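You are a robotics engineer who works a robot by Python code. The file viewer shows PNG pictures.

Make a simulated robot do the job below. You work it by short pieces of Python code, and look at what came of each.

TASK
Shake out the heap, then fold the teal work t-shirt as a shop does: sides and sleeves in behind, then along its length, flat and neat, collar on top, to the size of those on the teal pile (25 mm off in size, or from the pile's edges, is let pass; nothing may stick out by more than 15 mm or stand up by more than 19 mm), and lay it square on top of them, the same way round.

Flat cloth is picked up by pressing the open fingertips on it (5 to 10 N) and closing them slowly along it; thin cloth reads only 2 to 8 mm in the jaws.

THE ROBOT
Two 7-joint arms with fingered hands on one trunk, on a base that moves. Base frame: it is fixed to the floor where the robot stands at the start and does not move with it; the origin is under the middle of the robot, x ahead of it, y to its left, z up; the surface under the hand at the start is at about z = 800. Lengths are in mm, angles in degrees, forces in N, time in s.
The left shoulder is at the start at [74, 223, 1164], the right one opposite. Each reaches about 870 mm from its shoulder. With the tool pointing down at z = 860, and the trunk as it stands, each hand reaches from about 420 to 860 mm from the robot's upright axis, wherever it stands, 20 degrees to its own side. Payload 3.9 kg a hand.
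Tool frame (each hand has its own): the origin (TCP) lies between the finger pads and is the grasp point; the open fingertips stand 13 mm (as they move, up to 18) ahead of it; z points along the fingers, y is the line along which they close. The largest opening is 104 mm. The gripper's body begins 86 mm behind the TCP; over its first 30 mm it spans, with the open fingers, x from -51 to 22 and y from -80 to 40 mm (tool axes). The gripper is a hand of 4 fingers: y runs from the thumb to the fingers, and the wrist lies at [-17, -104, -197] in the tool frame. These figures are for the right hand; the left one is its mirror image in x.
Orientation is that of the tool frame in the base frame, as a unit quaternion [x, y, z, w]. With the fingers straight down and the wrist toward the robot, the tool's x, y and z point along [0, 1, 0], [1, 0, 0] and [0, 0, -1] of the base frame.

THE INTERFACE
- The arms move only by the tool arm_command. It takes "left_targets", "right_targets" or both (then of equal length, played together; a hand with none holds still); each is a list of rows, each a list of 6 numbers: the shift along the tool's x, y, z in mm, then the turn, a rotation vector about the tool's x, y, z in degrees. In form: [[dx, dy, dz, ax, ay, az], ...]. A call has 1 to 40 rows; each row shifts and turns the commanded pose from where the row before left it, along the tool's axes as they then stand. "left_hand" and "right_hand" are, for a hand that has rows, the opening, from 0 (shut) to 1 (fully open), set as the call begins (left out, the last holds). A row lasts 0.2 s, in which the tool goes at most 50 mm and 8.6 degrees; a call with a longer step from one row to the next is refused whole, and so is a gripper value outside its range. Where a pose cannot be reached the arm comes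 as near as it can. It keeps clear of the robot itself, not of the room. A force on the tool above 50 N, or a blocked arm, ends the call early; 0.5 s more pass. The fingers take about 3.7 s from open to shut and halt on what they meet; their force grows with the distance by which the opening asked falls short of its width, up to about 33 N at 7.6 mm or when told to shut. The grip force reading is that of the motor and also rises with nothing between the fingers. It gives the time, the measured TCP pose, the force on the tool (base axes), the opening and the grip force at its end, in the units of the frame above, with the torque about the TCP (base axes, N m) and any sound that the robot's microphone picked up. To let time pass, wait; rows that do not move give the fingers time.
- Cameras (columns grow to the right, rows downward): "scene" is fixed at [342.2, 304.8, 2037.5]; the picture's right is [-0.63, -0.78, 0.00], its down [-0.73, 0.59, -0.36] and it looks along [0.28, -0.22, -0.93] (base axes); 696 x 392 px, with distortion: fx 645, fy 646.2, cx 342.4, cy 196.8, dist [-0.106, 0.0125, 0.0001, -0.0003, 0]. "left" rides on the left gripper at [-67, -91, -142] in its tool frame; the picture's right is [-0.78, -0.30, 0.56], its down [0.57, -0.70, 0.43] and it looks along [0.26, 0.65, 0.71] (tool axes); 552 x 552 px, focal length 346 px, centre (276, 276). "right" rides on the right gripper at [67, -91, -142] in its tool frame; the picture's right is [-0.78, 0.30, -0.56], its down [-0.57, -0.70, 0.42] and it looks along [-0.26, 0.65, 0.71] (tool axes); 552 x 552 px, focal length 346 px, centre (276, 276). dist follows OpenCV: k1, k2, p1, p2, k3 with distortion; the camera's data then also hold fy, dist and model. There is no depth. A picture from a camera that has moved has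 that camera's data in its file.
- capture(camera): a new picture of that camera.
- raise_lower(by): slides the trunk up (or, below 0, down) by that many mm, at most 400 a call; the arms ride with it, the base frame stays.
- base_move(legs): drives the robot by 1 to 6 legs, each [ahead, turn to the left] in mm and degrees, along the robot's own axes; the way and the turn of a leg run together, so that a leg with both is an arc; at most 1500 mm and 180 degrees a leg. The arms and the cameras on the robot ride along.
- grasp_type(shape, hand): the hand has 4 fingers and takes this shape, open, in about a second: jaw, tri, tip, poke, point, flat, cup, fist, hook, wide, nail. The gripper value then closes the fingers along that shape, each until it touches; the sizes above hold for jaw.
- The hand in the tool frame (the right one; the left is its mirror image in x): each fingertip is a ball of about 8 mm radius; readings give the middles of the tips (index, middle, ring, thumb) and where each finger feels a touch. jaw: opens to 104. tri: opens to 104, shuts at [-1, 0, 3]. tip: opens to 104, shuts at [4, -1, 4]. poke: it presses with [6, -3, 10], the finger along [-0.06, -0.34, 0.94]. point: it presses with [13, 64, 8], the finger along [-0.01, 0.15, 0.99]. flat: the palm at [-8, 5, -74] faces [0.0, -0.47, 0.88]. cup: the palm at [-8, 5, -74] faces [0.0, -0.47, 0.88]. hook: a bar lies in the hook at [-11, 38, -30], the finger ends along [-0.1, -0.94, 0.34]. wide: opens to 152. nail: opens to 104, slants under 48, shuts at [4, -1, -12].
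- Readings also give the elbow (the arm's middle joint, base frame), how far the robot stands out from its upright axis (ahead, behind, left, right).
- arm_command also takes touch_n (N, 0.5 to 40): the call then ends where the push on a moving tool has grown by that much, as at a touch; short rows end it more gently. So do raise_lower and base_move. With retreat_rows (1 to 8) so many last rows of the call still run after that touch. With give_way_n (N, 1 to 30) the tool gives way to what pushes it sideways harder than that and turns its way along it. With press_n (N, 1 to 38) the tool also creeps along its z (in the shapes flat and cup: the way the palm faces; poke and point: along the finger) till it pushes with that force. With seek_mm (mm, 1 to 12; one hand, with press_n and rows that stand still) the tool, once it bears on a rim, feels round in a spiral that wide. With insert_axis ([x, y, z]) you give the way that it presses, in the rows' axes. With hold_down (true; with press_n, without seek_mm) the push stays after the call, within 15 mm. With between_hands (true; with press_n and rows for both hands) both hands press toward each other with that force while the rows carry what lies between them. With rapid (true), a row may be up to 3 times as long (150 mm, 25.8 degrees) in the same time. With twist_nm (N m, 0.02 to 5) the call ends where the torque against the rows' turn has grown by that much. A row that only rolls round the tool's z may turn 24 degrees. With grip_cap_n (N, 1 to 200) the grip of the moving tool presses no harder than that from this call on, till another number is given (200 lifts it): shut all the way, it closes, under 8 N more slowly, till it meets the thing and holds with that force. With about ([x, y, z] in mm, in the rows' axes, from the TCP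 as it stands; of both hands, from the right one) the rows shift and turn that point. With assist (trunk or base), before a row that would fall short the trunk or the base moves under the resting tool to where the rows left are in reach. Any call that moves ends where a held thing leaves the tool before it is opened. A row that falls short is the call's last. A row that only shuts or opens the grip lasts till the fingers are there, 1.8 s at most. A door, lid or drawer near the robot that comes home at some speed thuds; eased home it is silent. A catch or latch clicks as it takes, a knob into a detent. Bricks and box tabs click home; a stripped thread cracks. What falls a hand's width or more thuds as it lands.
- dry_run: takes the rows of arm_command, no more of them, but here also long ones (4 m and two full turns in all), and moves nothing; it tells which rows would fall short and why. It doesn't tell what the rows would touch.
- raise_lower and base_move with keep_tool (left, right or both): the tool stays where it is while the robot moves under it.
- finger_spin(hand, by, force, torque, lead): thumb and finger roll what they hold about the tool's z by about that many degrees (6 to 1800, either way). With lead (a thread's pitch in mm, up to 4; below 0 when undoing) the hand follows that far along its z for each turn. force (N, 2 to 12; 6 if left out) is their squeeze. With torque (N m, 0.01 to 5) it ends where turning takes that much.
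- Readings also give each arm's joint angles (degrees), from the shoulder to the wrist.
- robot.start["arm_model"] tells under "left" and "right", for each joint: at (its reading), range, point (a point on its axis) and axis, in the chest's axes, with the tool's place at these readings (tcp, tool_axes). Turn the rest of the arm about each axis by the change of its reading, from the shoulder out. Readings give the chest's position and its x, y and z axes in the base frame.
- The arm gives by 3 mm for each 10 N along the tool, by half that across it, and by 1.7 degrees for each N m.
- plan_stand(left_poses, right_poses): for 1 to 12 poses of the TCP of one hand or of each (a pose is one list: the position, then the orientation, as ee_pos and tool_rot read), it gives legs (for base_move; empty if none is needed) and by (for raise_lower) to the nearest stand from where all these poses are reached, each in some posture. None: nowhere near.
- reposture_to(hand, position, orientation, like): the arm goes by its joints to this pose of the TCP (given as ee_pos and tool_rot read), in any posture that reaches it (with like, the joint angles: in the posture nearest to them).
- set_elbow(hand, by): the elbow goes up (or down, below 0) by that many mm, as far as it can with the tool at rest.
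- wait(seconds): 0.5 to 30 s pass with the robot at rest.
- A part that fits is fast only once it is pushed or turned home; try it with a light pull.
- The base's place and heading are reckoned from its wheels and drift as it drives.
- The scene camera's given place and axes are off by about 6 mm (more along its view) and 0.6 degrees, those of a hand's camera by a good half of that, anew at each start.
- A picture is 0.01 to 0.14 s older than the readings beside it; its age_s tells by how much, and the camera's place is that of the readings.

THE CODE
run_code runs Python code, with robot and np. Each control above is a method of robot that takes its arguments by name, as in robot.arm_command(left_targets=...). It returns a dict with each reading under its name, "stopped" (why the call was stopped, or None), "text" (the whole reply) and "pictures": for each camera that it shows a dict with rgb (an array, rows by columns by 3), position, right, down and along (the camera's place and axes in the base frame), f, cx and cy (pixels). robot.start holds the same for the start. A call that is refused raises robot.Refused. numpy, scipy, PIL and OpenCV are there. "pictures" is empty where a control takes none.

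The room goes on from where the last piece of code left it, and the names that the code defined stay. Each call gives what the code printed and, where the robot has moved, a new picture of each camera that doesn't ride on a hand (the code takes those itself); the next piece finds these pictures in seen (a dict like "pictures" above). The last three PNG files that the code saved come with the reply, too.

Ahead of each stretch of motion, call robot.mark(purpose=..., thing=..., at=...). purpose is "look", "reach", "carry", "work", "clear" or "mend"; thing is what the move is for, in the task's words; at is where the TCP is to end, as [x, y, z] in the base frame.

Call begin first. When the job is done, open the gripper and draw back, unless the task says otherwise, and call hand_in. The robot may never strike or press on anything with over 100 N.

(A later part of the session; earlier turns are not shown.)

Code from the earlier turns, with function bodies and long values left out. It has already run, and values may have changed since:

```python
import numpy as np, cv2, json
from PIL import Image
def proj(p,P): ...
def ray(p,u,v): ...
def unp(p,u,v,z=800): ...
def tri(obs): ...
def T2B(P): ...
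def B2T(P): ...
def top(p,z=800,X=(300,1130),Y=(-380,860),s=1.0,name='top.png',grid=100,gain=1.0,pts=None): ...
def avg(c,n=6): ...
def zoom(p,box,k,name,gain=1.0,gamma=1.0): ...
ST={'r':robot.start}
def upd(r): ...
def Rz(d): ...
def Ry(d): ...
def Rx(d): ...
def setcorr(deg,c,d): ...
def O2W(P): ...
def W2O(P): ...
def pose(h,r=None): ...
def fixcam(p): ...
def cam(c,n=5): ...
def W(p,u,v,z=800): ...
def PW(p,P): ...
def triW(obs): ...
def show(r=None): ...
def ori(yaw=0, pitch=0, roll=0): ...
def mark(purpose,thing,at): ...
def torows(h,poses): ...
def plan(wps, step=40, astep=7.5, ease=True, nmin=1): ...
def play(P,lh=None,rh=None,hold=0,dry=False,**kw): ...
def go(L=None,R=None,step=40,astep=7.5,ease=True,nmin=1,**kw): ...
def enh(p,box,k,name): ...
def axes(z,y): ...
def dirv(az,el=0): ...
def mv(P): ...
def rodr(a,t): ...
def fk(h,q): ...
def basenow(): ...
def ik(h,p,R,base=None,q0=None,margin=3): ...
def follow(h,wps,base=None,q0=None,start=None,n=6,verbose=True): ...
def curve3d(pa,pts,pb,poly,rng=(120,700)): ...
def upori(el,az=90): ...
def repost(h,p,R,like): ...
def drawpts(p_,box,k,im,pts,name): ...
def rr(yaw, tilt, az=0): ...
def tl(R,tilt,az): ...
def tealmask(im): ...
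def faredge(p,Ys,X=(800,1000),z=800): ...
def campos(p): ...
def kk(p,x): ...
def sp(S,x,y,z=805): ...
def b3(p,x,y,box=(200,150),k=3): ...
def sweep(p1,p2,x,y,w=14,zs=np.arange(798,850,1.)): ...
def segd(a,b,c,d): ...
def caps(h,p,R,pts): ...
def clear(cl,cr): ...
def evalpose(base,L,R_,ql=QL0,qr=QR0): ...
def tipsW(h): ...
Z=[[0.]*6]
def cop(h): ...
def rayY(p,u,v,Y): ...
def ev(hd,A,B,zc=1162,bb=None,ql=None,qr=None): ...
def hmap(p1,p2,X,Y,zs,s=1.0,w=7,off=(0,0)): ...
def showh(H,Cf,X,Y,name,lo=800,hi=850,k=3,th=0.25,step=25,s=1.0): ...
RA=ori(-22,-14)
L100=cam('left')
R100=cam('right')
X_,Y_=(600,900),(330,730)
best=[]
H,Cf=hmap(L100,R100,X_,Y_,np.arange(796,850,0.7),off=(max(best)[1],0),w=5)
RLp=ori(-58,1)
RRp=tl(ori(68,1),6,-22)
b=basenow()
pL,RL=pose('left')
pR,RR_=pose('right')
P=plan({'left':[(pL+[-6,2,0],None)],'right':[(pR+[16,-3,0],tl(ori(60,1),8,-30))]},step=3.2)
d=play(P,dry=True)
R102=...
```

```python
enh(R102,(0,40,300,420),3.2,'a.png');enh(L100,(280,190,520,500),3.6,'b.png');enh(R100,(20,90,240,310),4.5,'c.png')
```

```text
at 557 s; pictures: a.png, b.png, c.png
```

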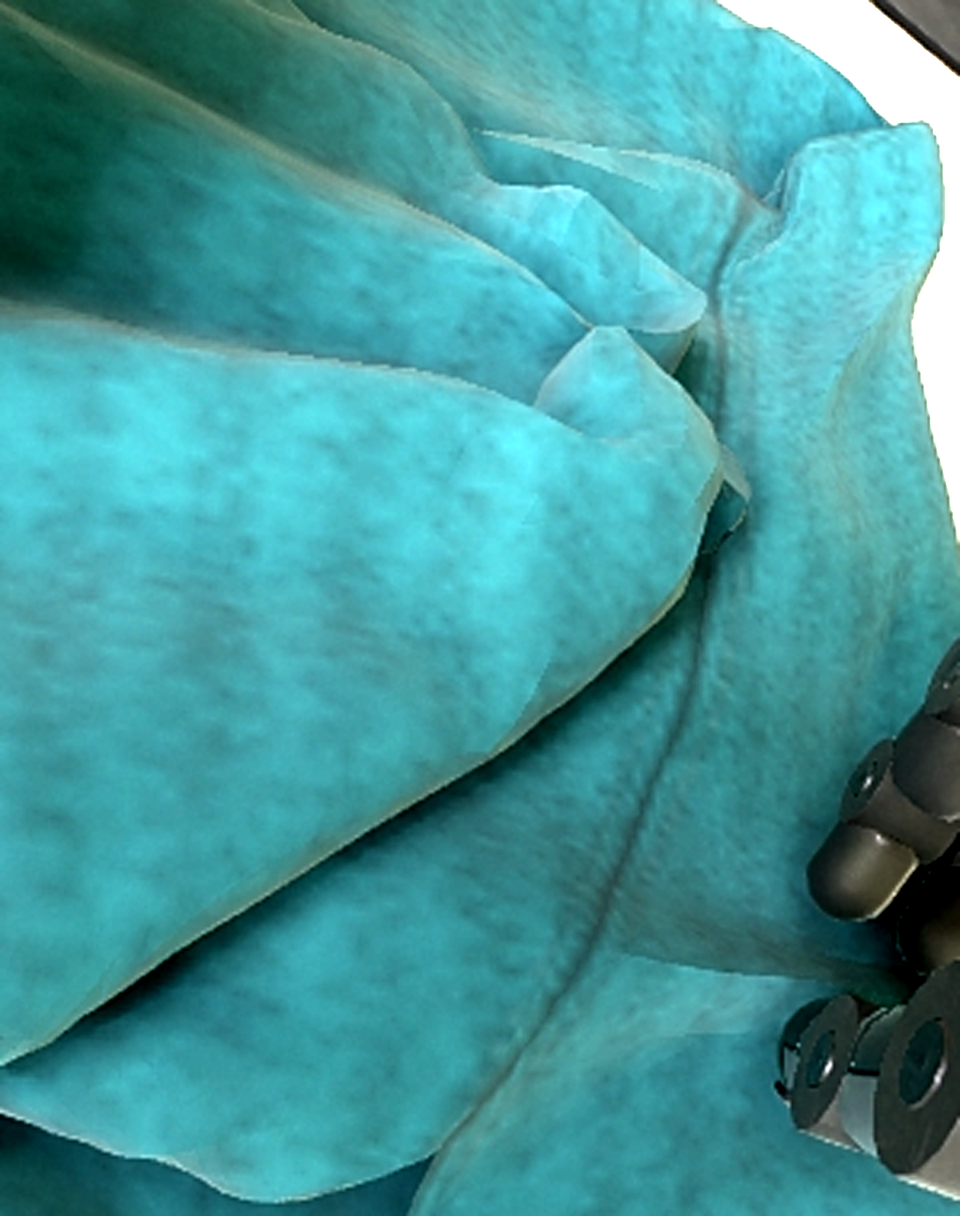

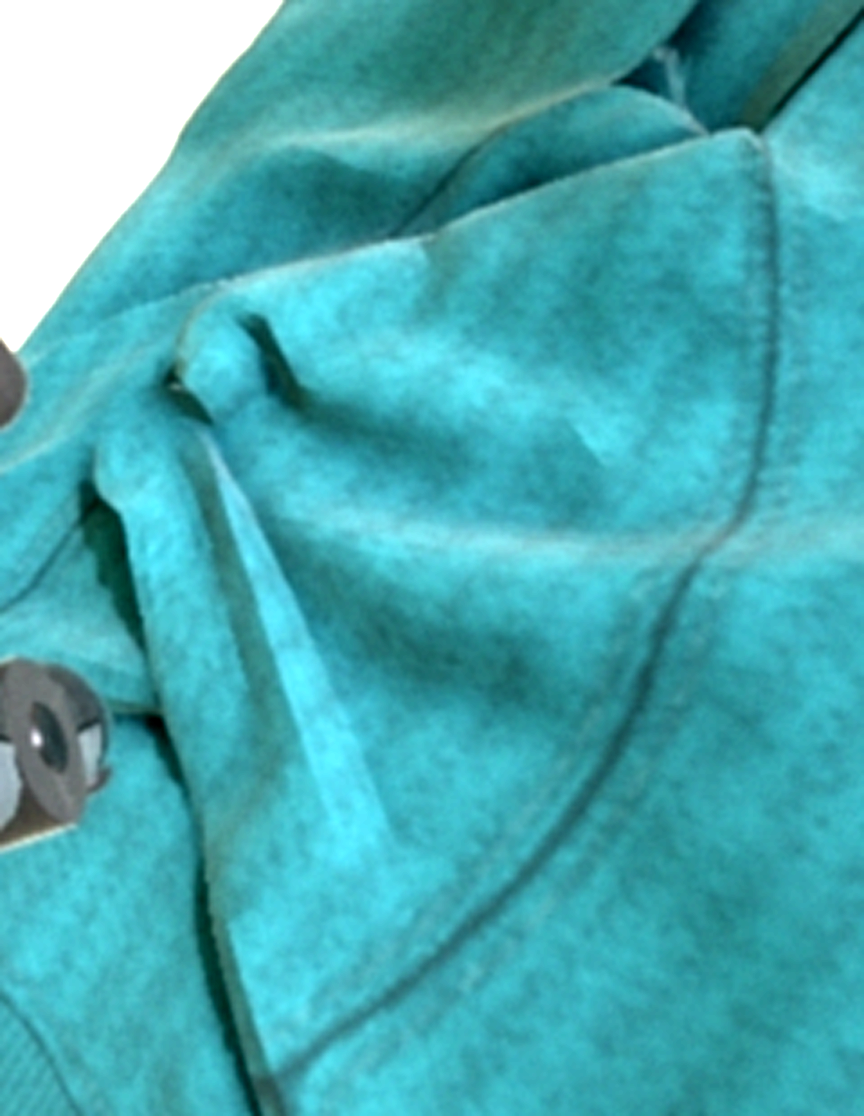

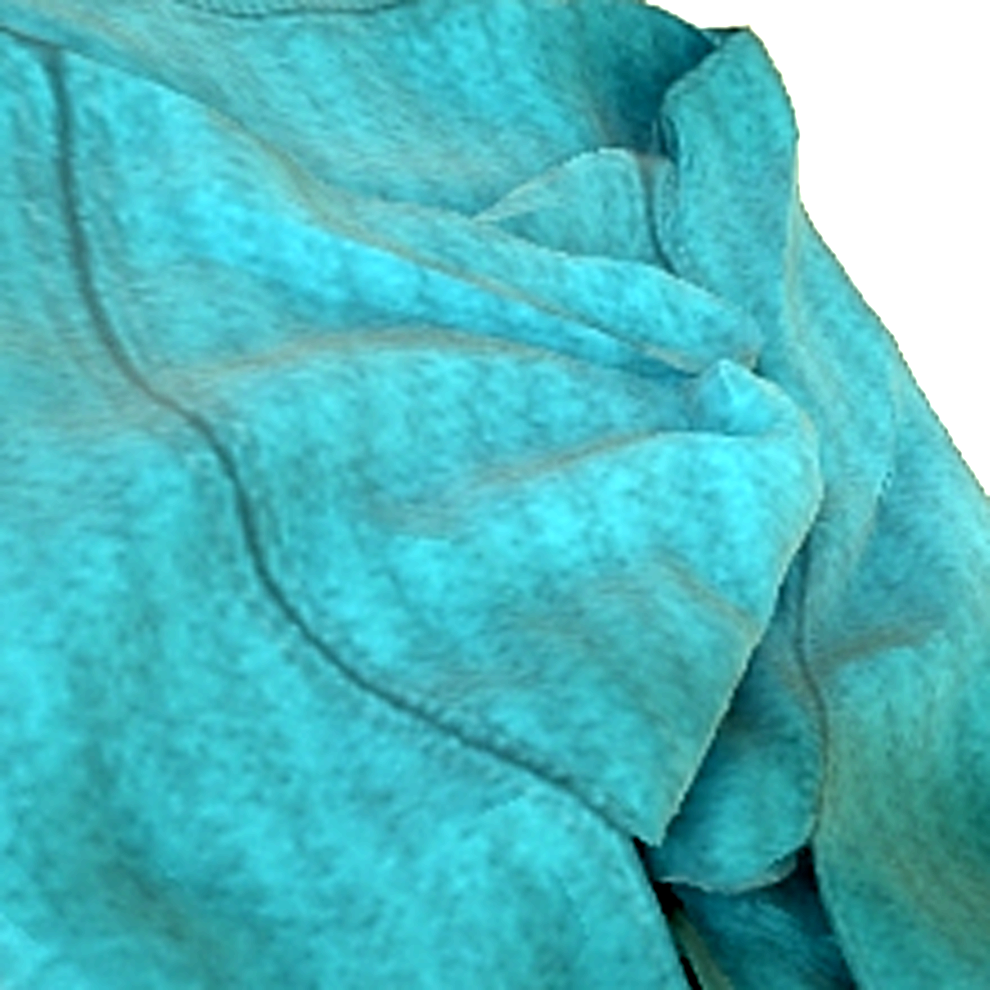

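```python
mark('mend','tucked cuff of the upper sleeve',(762,535,826))
RA=ori(-40,-4)
pL,_=pose('left');pR,_=pose('right')
P=plan({'left':[(pL+[0,0,28],None),((700,545,880),ori(-48,-2)),((762,535,872),RA)],'right':[(pR+[0,0,28],None),((810,410,885),ori(55,4)),((770,345,905),ori(55,6))]},step=26)
d=play(P,dry=True)
if 'every row' in d['text']:
    r=play(P,lh=0.36,hold=1);show()
L103=cam('left');R103=cam('right')
Image.fromarray(np.hstack([L103['rgb'],R103['rgb']])).resize((1656,828)).save('c.png')
top(L103,826,(660,880),(420,660),4,'b.png',gain=1.8,grid=25,pts=tipsW('left'))
X_,Y_=(640,880),(400,640)
best=[]
for ox in (-3,-2,-1,0,1,2,3):
    H,Cf=hmap(L103,R103,X_,Y_,np.arange(796,850,1.0),off=(ox,0),w=5);best.append((round(float(Cf[60:200,80:200].mean()),3),ox))
H,Cf=hmap(L103,R103,X_,Y_,np.arange(796,850,0.7),off=(max(best)[1],0),w=4);showh(H,Cf,X_,Y_,'a.png',k=4,step=20);print(best)
```

```text
every row is in reach
left fingertips at the last pose, as now bent (base frame): [[925.0, 216.0, 864.0], [941.0, 227.0, 865.0], [955.0, 240.0, 868.0], [915.0, 248.0, 868.0]]
right fingertips at the last pose, as now bent (base frame): [[872.0, 70.0, 903.0], [883.0, 55.0, 904.0], [890.0, 37.0, 905.0], [851.0, 47.0, 902.0]]
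t 559.9 stopped None
left [761.9 535.7 869. ] z [-0.06  0.05 -1.  ] y [ 0.76 -0.64 -0.07] F [ 0.   0.4 -0.7] w 35.7 gf 0.0 q [18, 47, -15, 110, 54, -76, 0]
right [770.  345.8 904.4] z [ 0.06  0.08 -0.99] y [0.57 0.81 0.11] F [-0.4 -0.1  0.6] w 26.9 gf 0.1 q [72, 40, -75, 94, 75, -40, 7]
base [156.  357.9] -7.9 chest z 1165.3
[(0.327, -3), (0.369, -2), (0.432, -1), (0.474, 0), (0.447, 1), (0.39, 2), (0.341, 3)]
at 560 s; pictures: scene, c.png, b.png, a.png
```

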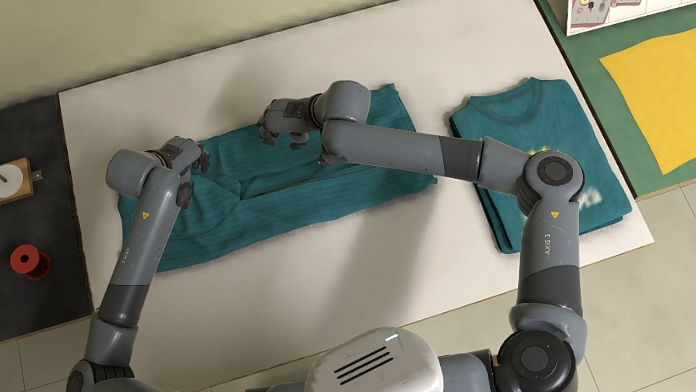

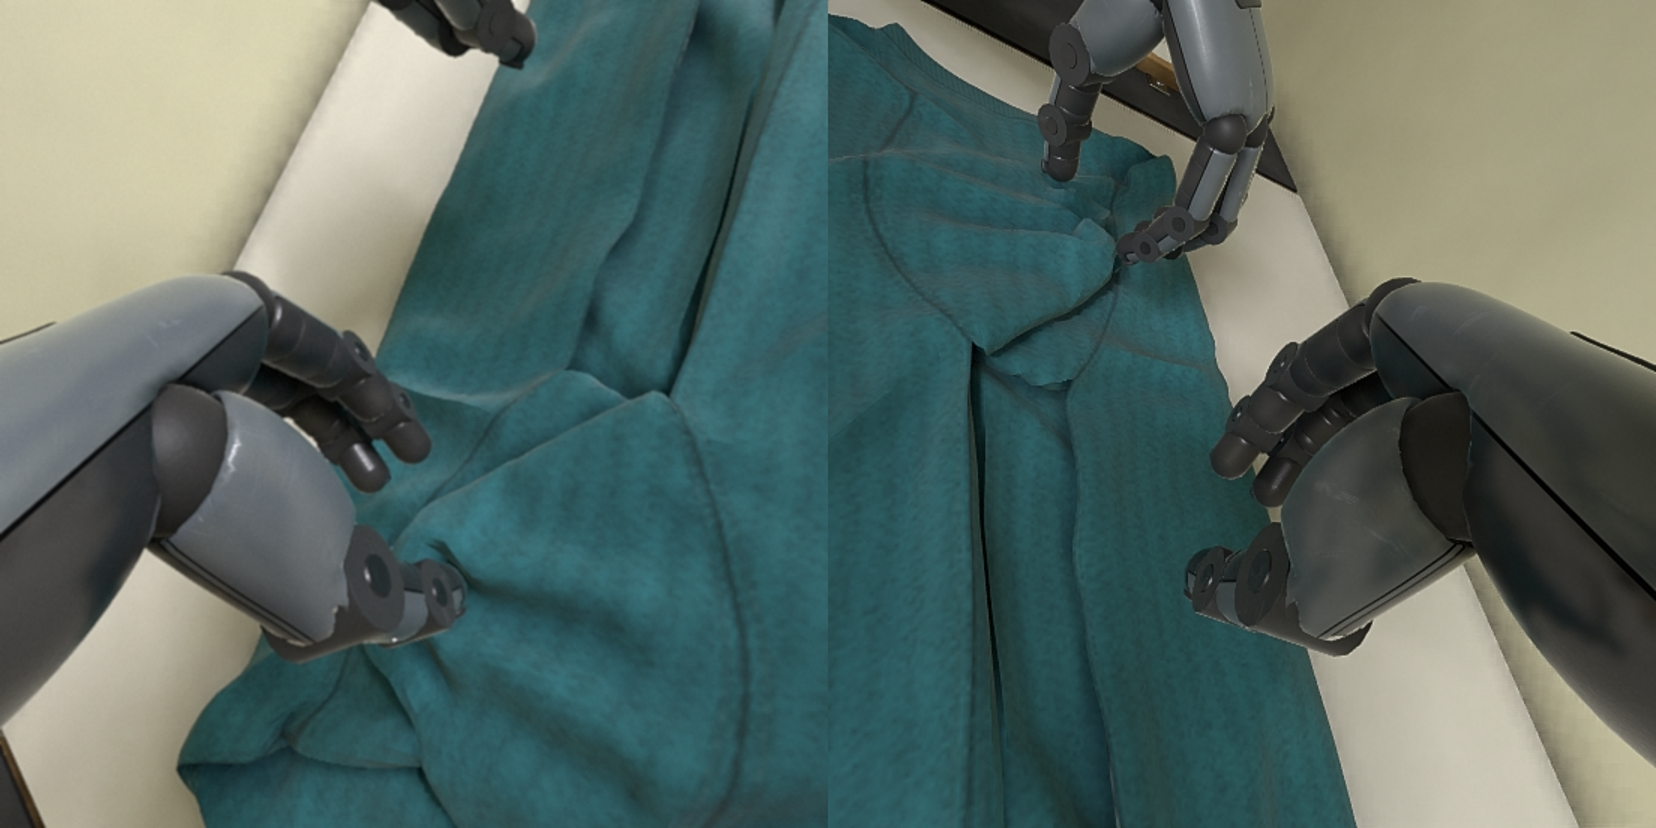

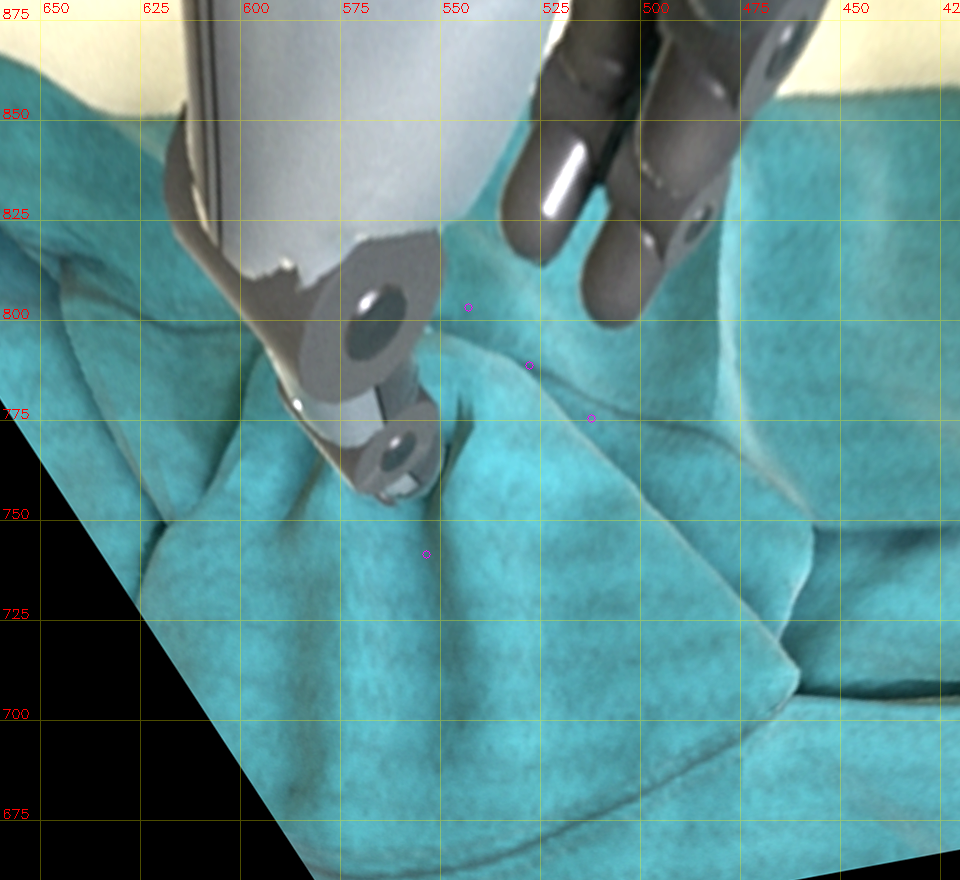

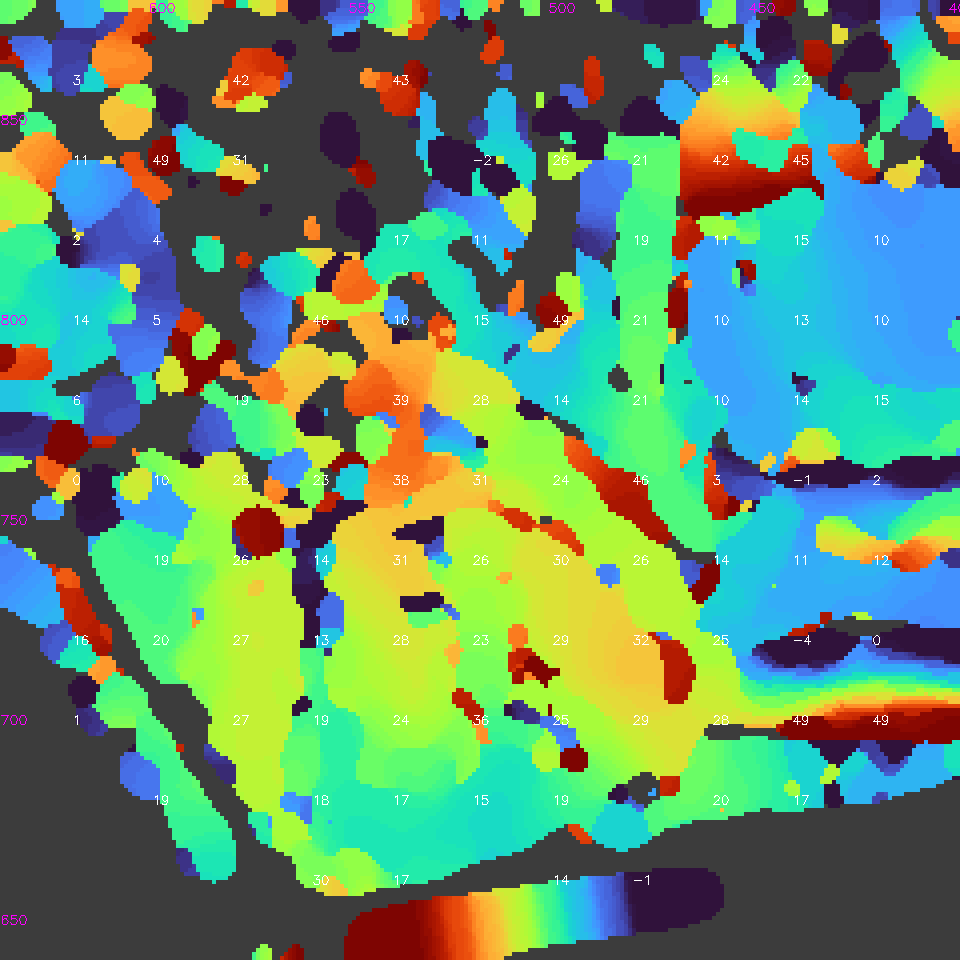

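```python
r=go(L=[((769,530,845),RA),((769,530,825.5),RA)],step=14,touch_n=5)
P={'left':[(np.array([769,530,825.5])-dirv(-40)*3*s,RA) for s in np.linspace(0.1,1,7)]}
r=play(P,lh=0,hold=3);print(r['left_fingertips'])
P=plan({'left':[((762,535,848),ori(-40,2)),((752,542,872),ori(-40,18)),((745,545,885),ori(-40,35))]},step=14)
d=play(P,dry=True)
if 'every row' in d['text']:
    r=play(P,hold=1);show();print(r['left_fingertips'])
L104=cam('left');R104=cam('right')
Image.fromarray(np.hstack([L104['rgb'],R104['rgb']])).resize((1656,828)).save('c.png')
enh(R104,(0,40,300,320),3.6,'b.png')
```

```text
[[-7.3, 3.4, 4.6], [11.1, 5.9, 4.8], [28.4, -0.3, 1.8], [0.6, -10.1, 3.7]]
every row is in reach
left fingertips at the last pose, as now bent (base frame): [[908.0, 241.0, 883.0], [924.0, 249.0, 884.0], [937.0, 264.0, 884.0], [909.0, 256.0, 876.0]]
t 566.3 stopped None
left [745.  545.4 884.4] z [ 0.44 -0.36 -0.82] y [ 0.63 -0.53  0.57] F [-0.1  0.3 -0.3] w 0.0 gf 32.7 q [-10, 40, 2, 121, 66, -37, -26]
right [770.  345.8 904.4] z [ 0.06  0.09 -0.99] y [0.57 0.81 0.11] F [-0.3 -0.   0.3] w 26.9 gf 0.0 q [72, 40, -75, 94, 75, -40, 7]
base [156.  357.9] -7.9 chest z 1165.3
[[-6.8, 3.1, 4.1], [11.2, 6.8, 5.0], [28.1, 0.0, -0.3], [3.9, -7.3, 4.2]]
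at 567 s; pictures: scene, c.png, b.png
```

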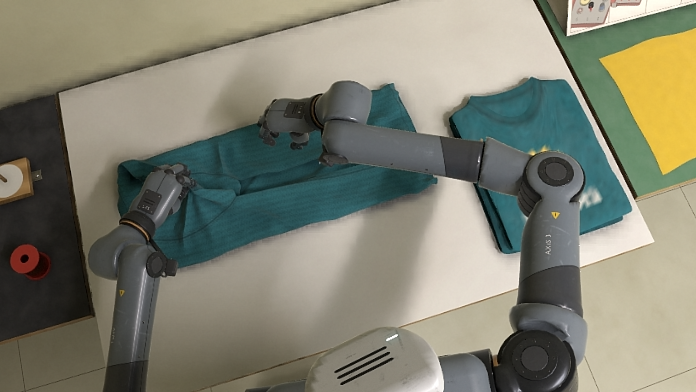

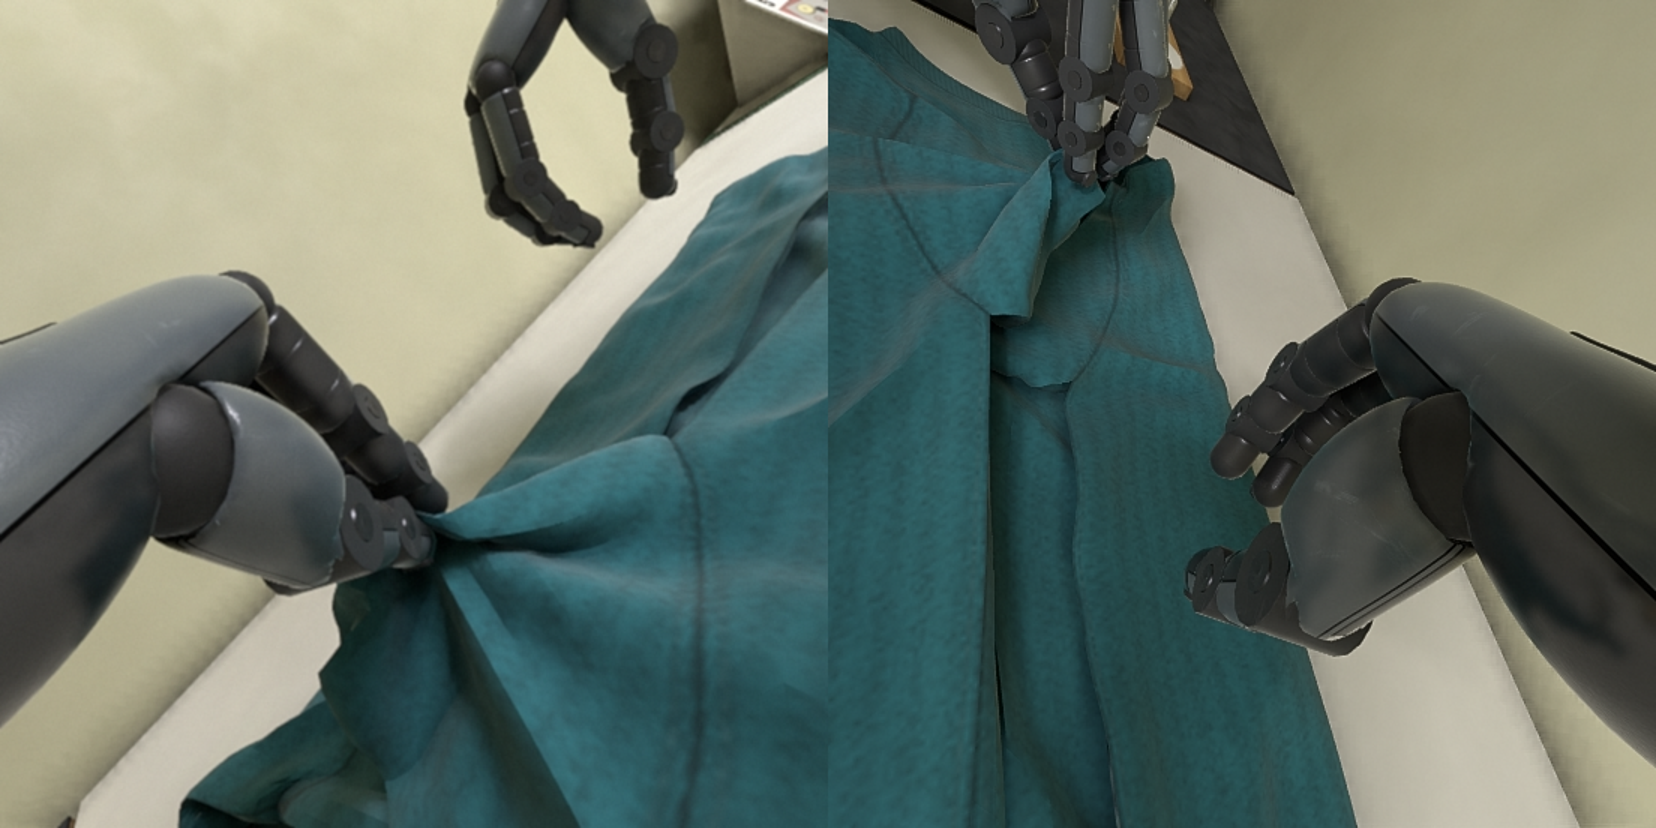

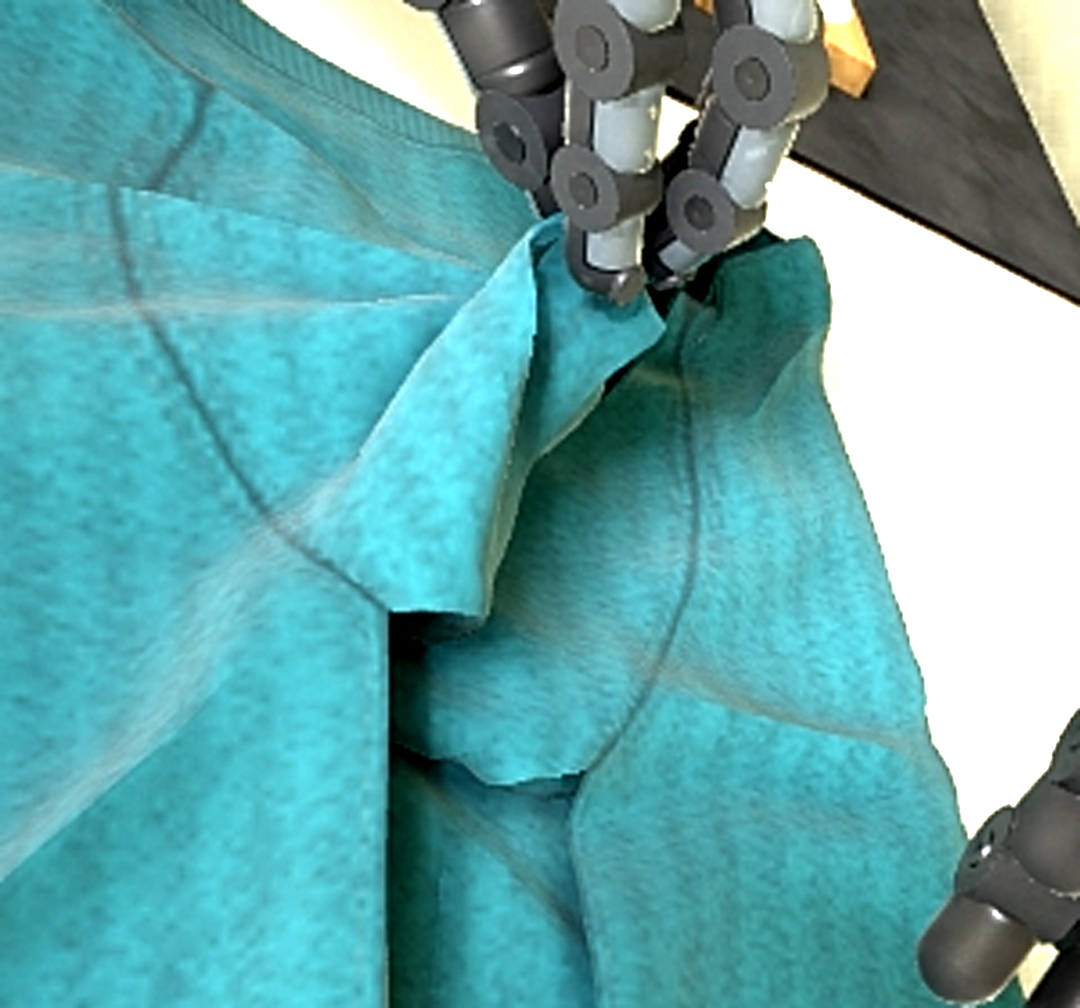

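```python
P=plan({'left':[((715,548,920),ori(-40,30)),((680,548,945),ori(-40,25))]},step=20)
d=play(P,dry=True)
if 'every row' in d['text']:
    r=play(P,hold=1);show();print(r['left_fingertips'])
L105=cam('left');R105=cam('right');S=cam('scene')
Image.fromarray(np.hstack([L105['rgb'],R105['rgb']])).resize((1656,828)).save('c.png')
enh(R105,(0,0,300,320),3.4,'b.png');enh(S,(100,130,290,290),5,'a.png')
```

```text
every row is in reach
left fingertips at the last pose, as now bent (base frame): [[847.0, 269.0, 943.0], [865.0, 274.0, 943.0], [876.0, 290.0, 945.0], [852.0, 282.0, 938.0]]
t 568.2 stopped None
left [679.1 547.7 945. ] z [ 0.32 -0.28 -0.91] y [ 0.69 -0.58  0.43] F [ 0.2  0.4 -0.6] w 0.0 gf 33.1 q [-16, 45, 9, 138, 60, -52, -8]
right [770.  346.  904.3] z [ 0.06  0.09 -0.99] y [0.57 0.81 0.11] F [ 0.1 -0.3  0.4] w 26.9 gf 0.0 q [72, 40, -75, 94, 75, -40, 7]
base [156.  357.9] -7.9 chest z 1165.5
[[-6.8, 3.1, 4.1], [11.2, 6.8, 5.0], [28.1, 0.0, -0.3], [3.5, -7.2, 2.9]]
at 569 s; pictures: scene, c.png, b.png, a.png
```

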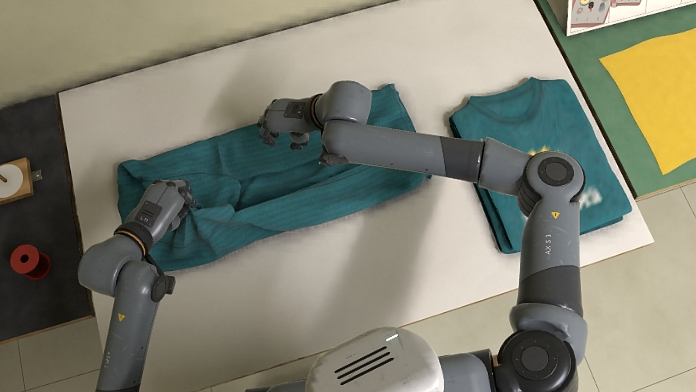

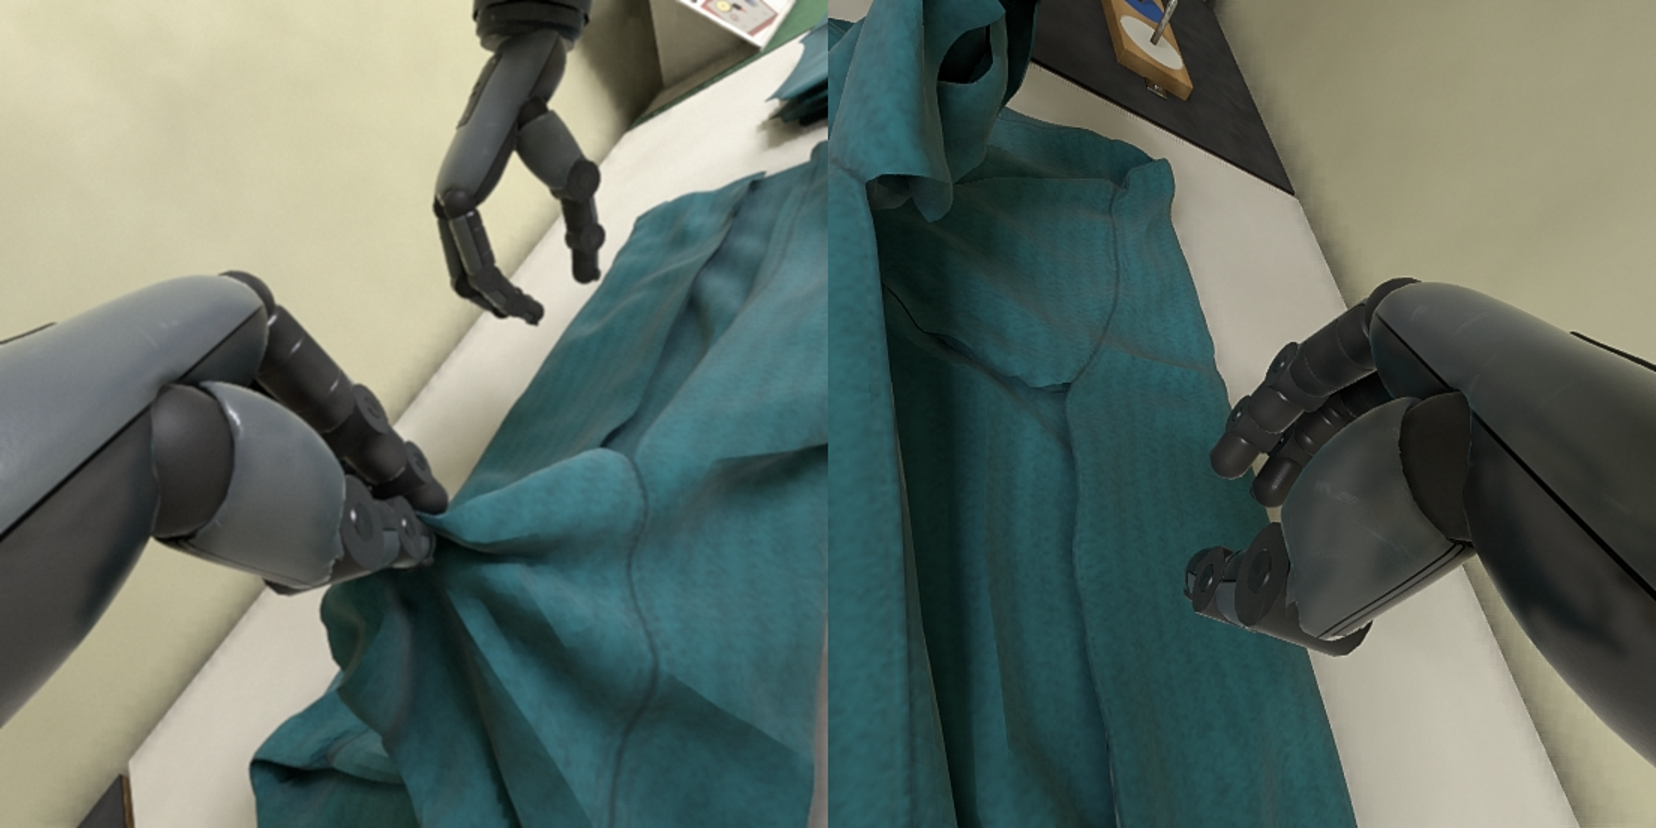

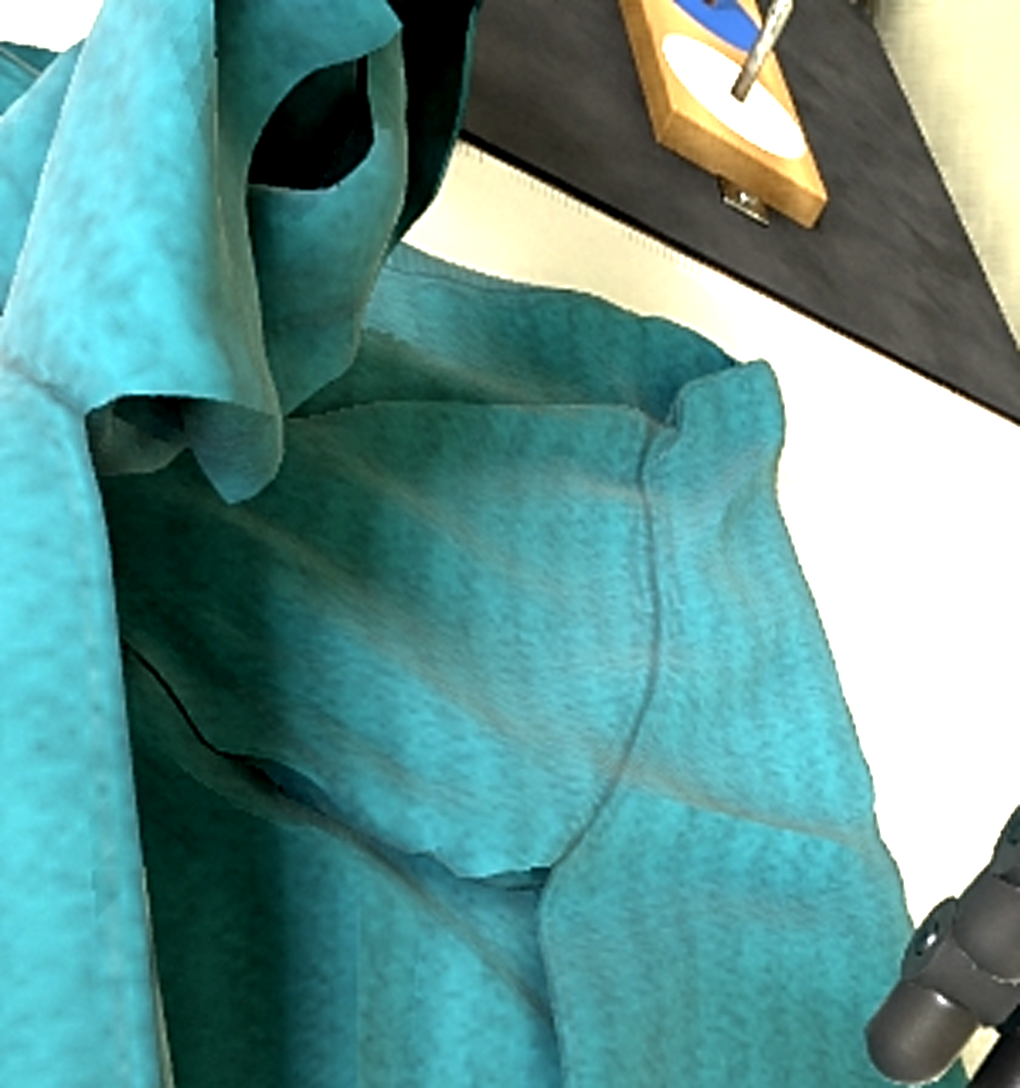

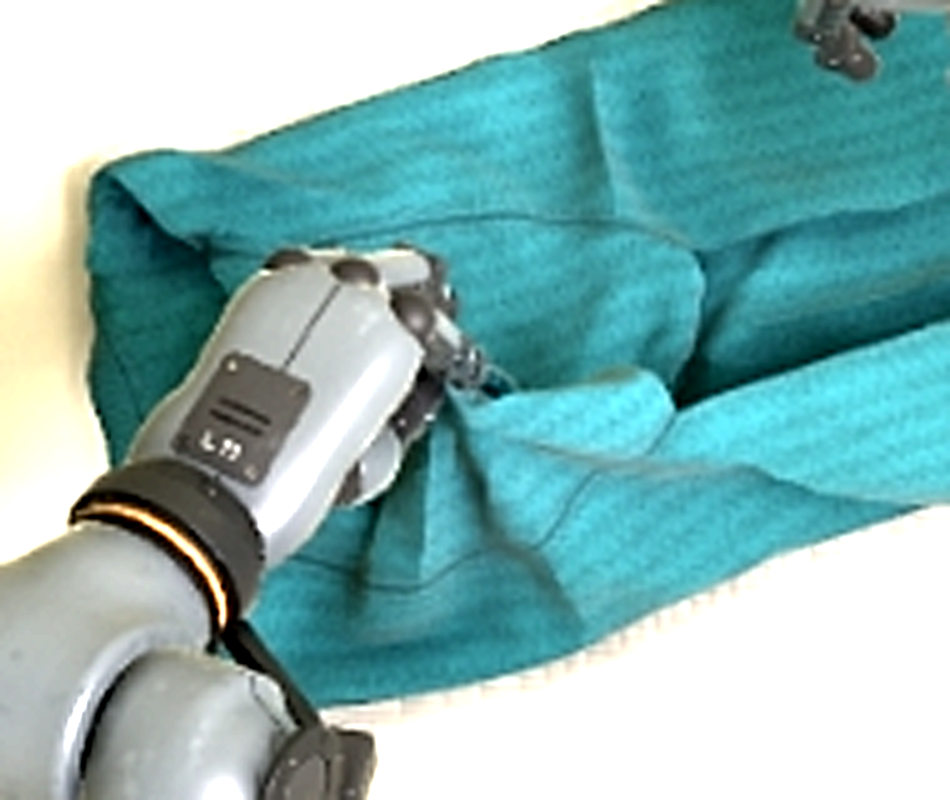

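```python
P=plan({'left':[((698,548,915),ori(-40,28)),((696,548,895),ori(-40,28)),((668,553,868),ori(-40,25)),((648,558,842),ori(-40,20))]},step=12)
d=play(P,dry=True)
if 'every row' in d['text']:
    r=play(P,hold=1);show();print(r['left_fingertips'])
L106=cam('left');R106=cam('right');S=cam('scene')
Image.fromarray(np.hstack([L106['rgb'],R106['rgb']])).resize((1656,828)).save('c.png')
enh(R106,(0,0,300,320),3.4,'b.png');enh(S,(100,130,290,290),5,'a.png')
```

```text
every row is in reach
left fingertips at the last pose, as now bent (base frame): [[822.0, 289.0, 839.0], [839.0, 295.0, 840.0], [851.0, 311.0, 842.0], [827.0, 303.0, 837.0]]
t 571.3 stopped None
left [648.9 558.4 841.7] z [ 0.27 -0.22 -0.94] y [ 0.72 -0.6   0.34] F [-0.   0.3 -0.4] w 0.0 gf 33.5 q [-24, 42, 2, 134, 54, -45, -16]
right [769.9 345.8 904.4] z [ 0.06  0.09 -0.99] y [0.57 0.81 0.11] F [-0.  -0.2  0.6] w 26.9 gf 0.0 q [72, 40, -75, 94, 75, -40, 7]
base [156.  357.9] -7.9 chest z 1165.5
[[-7.2, 1.7, 4.3], [11.2, 6.8, 5.0], [28.1, 0.0, -0.3], [5.6, -7.1, 3.7]]
at 571 s; pictures: scene, c.png, b.png, a.png
```

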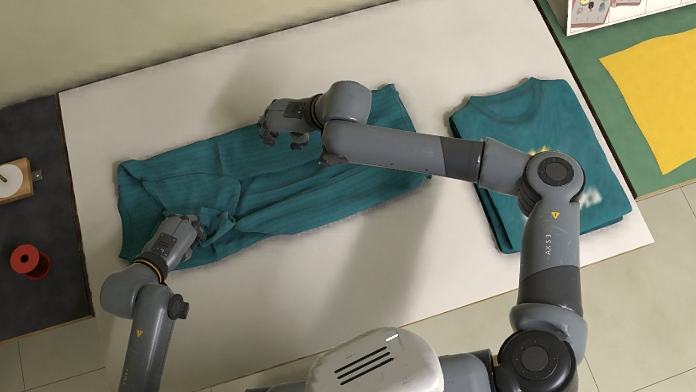

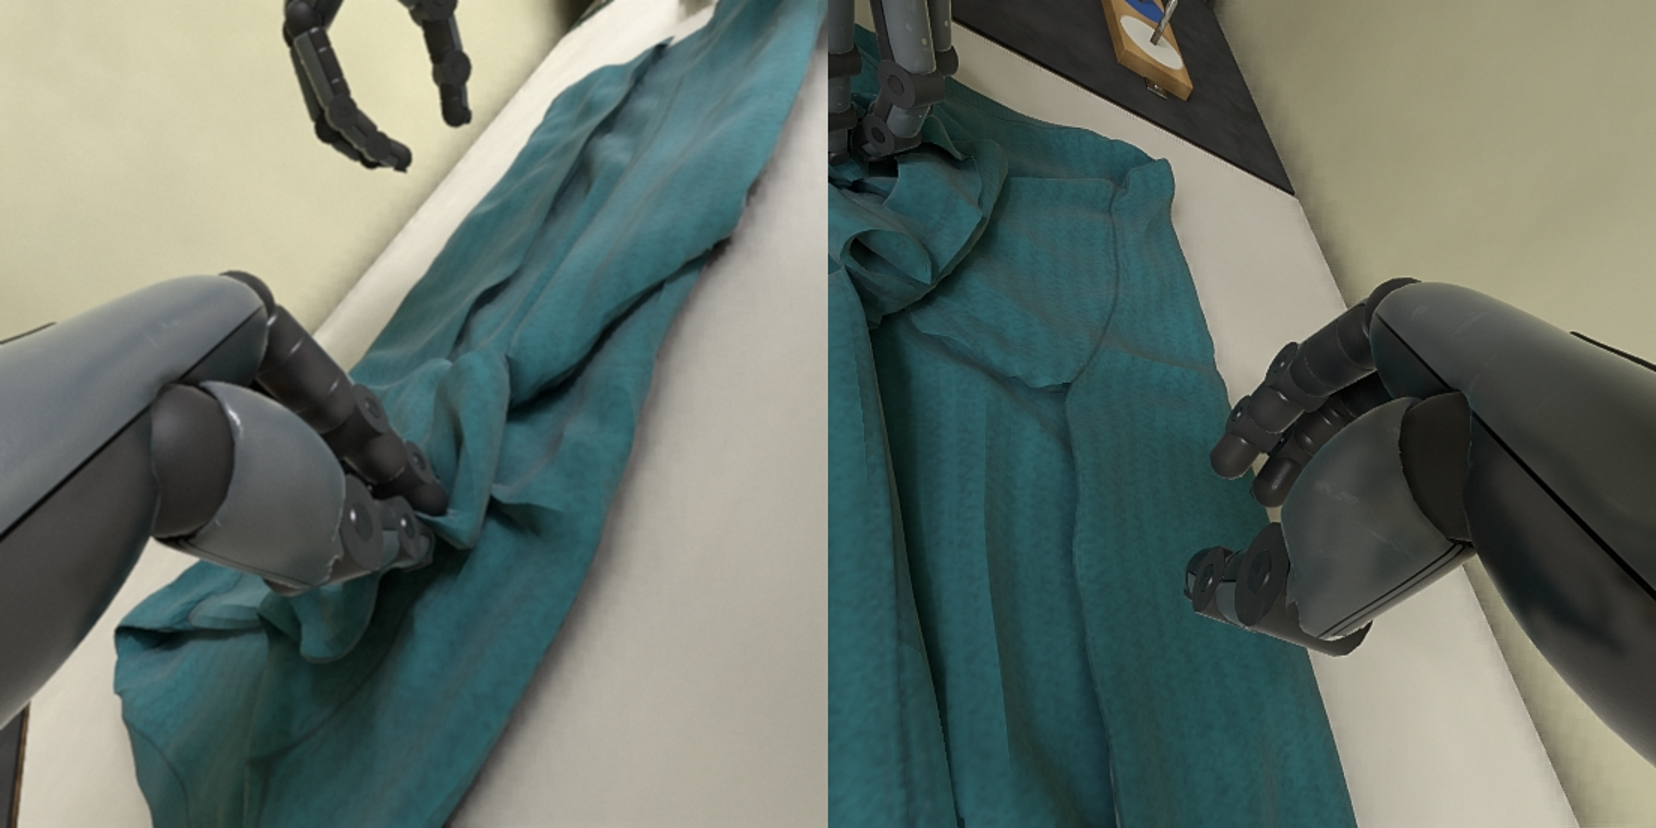

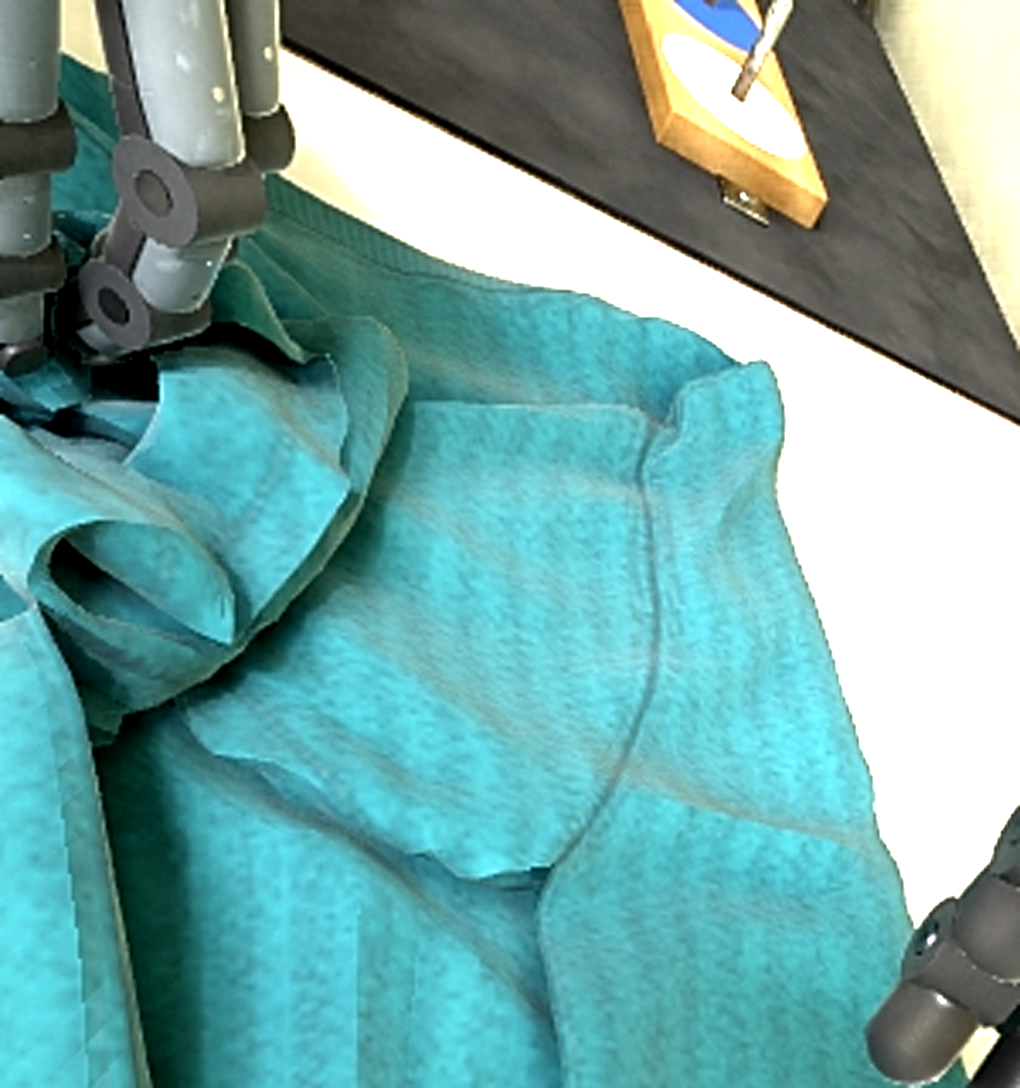

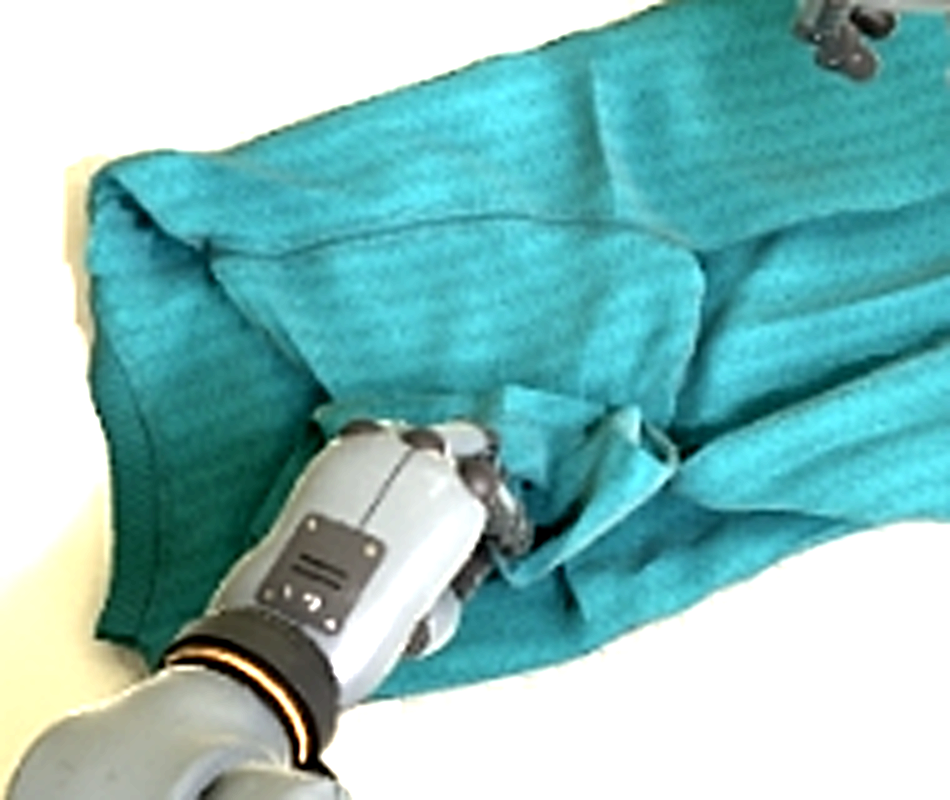

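```python
pL,RL=pose('left')
r=play({'left':[(pL+[0,0,-1*s],RL) for s in range(1,5)]},lh=0.33)
mark('reach','cuff corners of the upper sleeve',(680,610,915))
P=plan({'left':[(pL+[2,2,30],None),((680,610,915),ori(-32,4))],'right':[((750,360,908),ori(50,6)),((700,400,915),ori(42,6))]},step=24)
d=play(P,dry=True)
if 'every row' in d['text']:
    r=play(P,hold=1);show()
L107=cam('left');R107=cam('right');S=cam('scene')
enh(L107,(260,200,552,552),3.0,'a.png');enh(R107,(0,80,300,400),3.3,'b.png')
a=top(L107,830,(590,830),(430,670),3.2,None,gain=1.9,grid=50)
b_=top(R107,830,(590,830),(430,670),3.2,None,gain=1.9,grid=50)
Image.fromarray(np.hstack([a,b_])).save('c.png')
```

```text
every row is in reach
left fingertips at the last pose, as now bent (base frame): [[881.0, 309.0, 912.0], [897.0, 321.0, 912.0], [913.0, 334.0, 915.0], [857.0, 355.0, 909.0]]
right fingertips at the last pose, as now bent (base frame): [[834.0, 146.0, 914.0], [841.0, 128.0, 915.0], [848.0, 109.0, 917.0], [797.0, 123.0, 911.0]]
t 574.7 stopped None
left [679.  610.4 913.8] z [ 0.05 -0.04 -1.  ] y [ 0.85 -0.53  0.07] F [ 0.2  0.5 -0.7] w 35.1 gf 0.1 q [-10, 54, 8, 132, 58, -70, 4]
right [700.  400.  916.1] z [ 0.08  0.07 -0.99] y [0.74 0.66 0.1 ] F [-0.2 -0.2  0.4] w 26.9 gf 0.1 q [69, 38, -77, 110, 45, -51, 47]
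base [156.  357.9] -7.9 chest z 1164.9
at 575 s; pictures: scene, a.png, b.png, c.png
```

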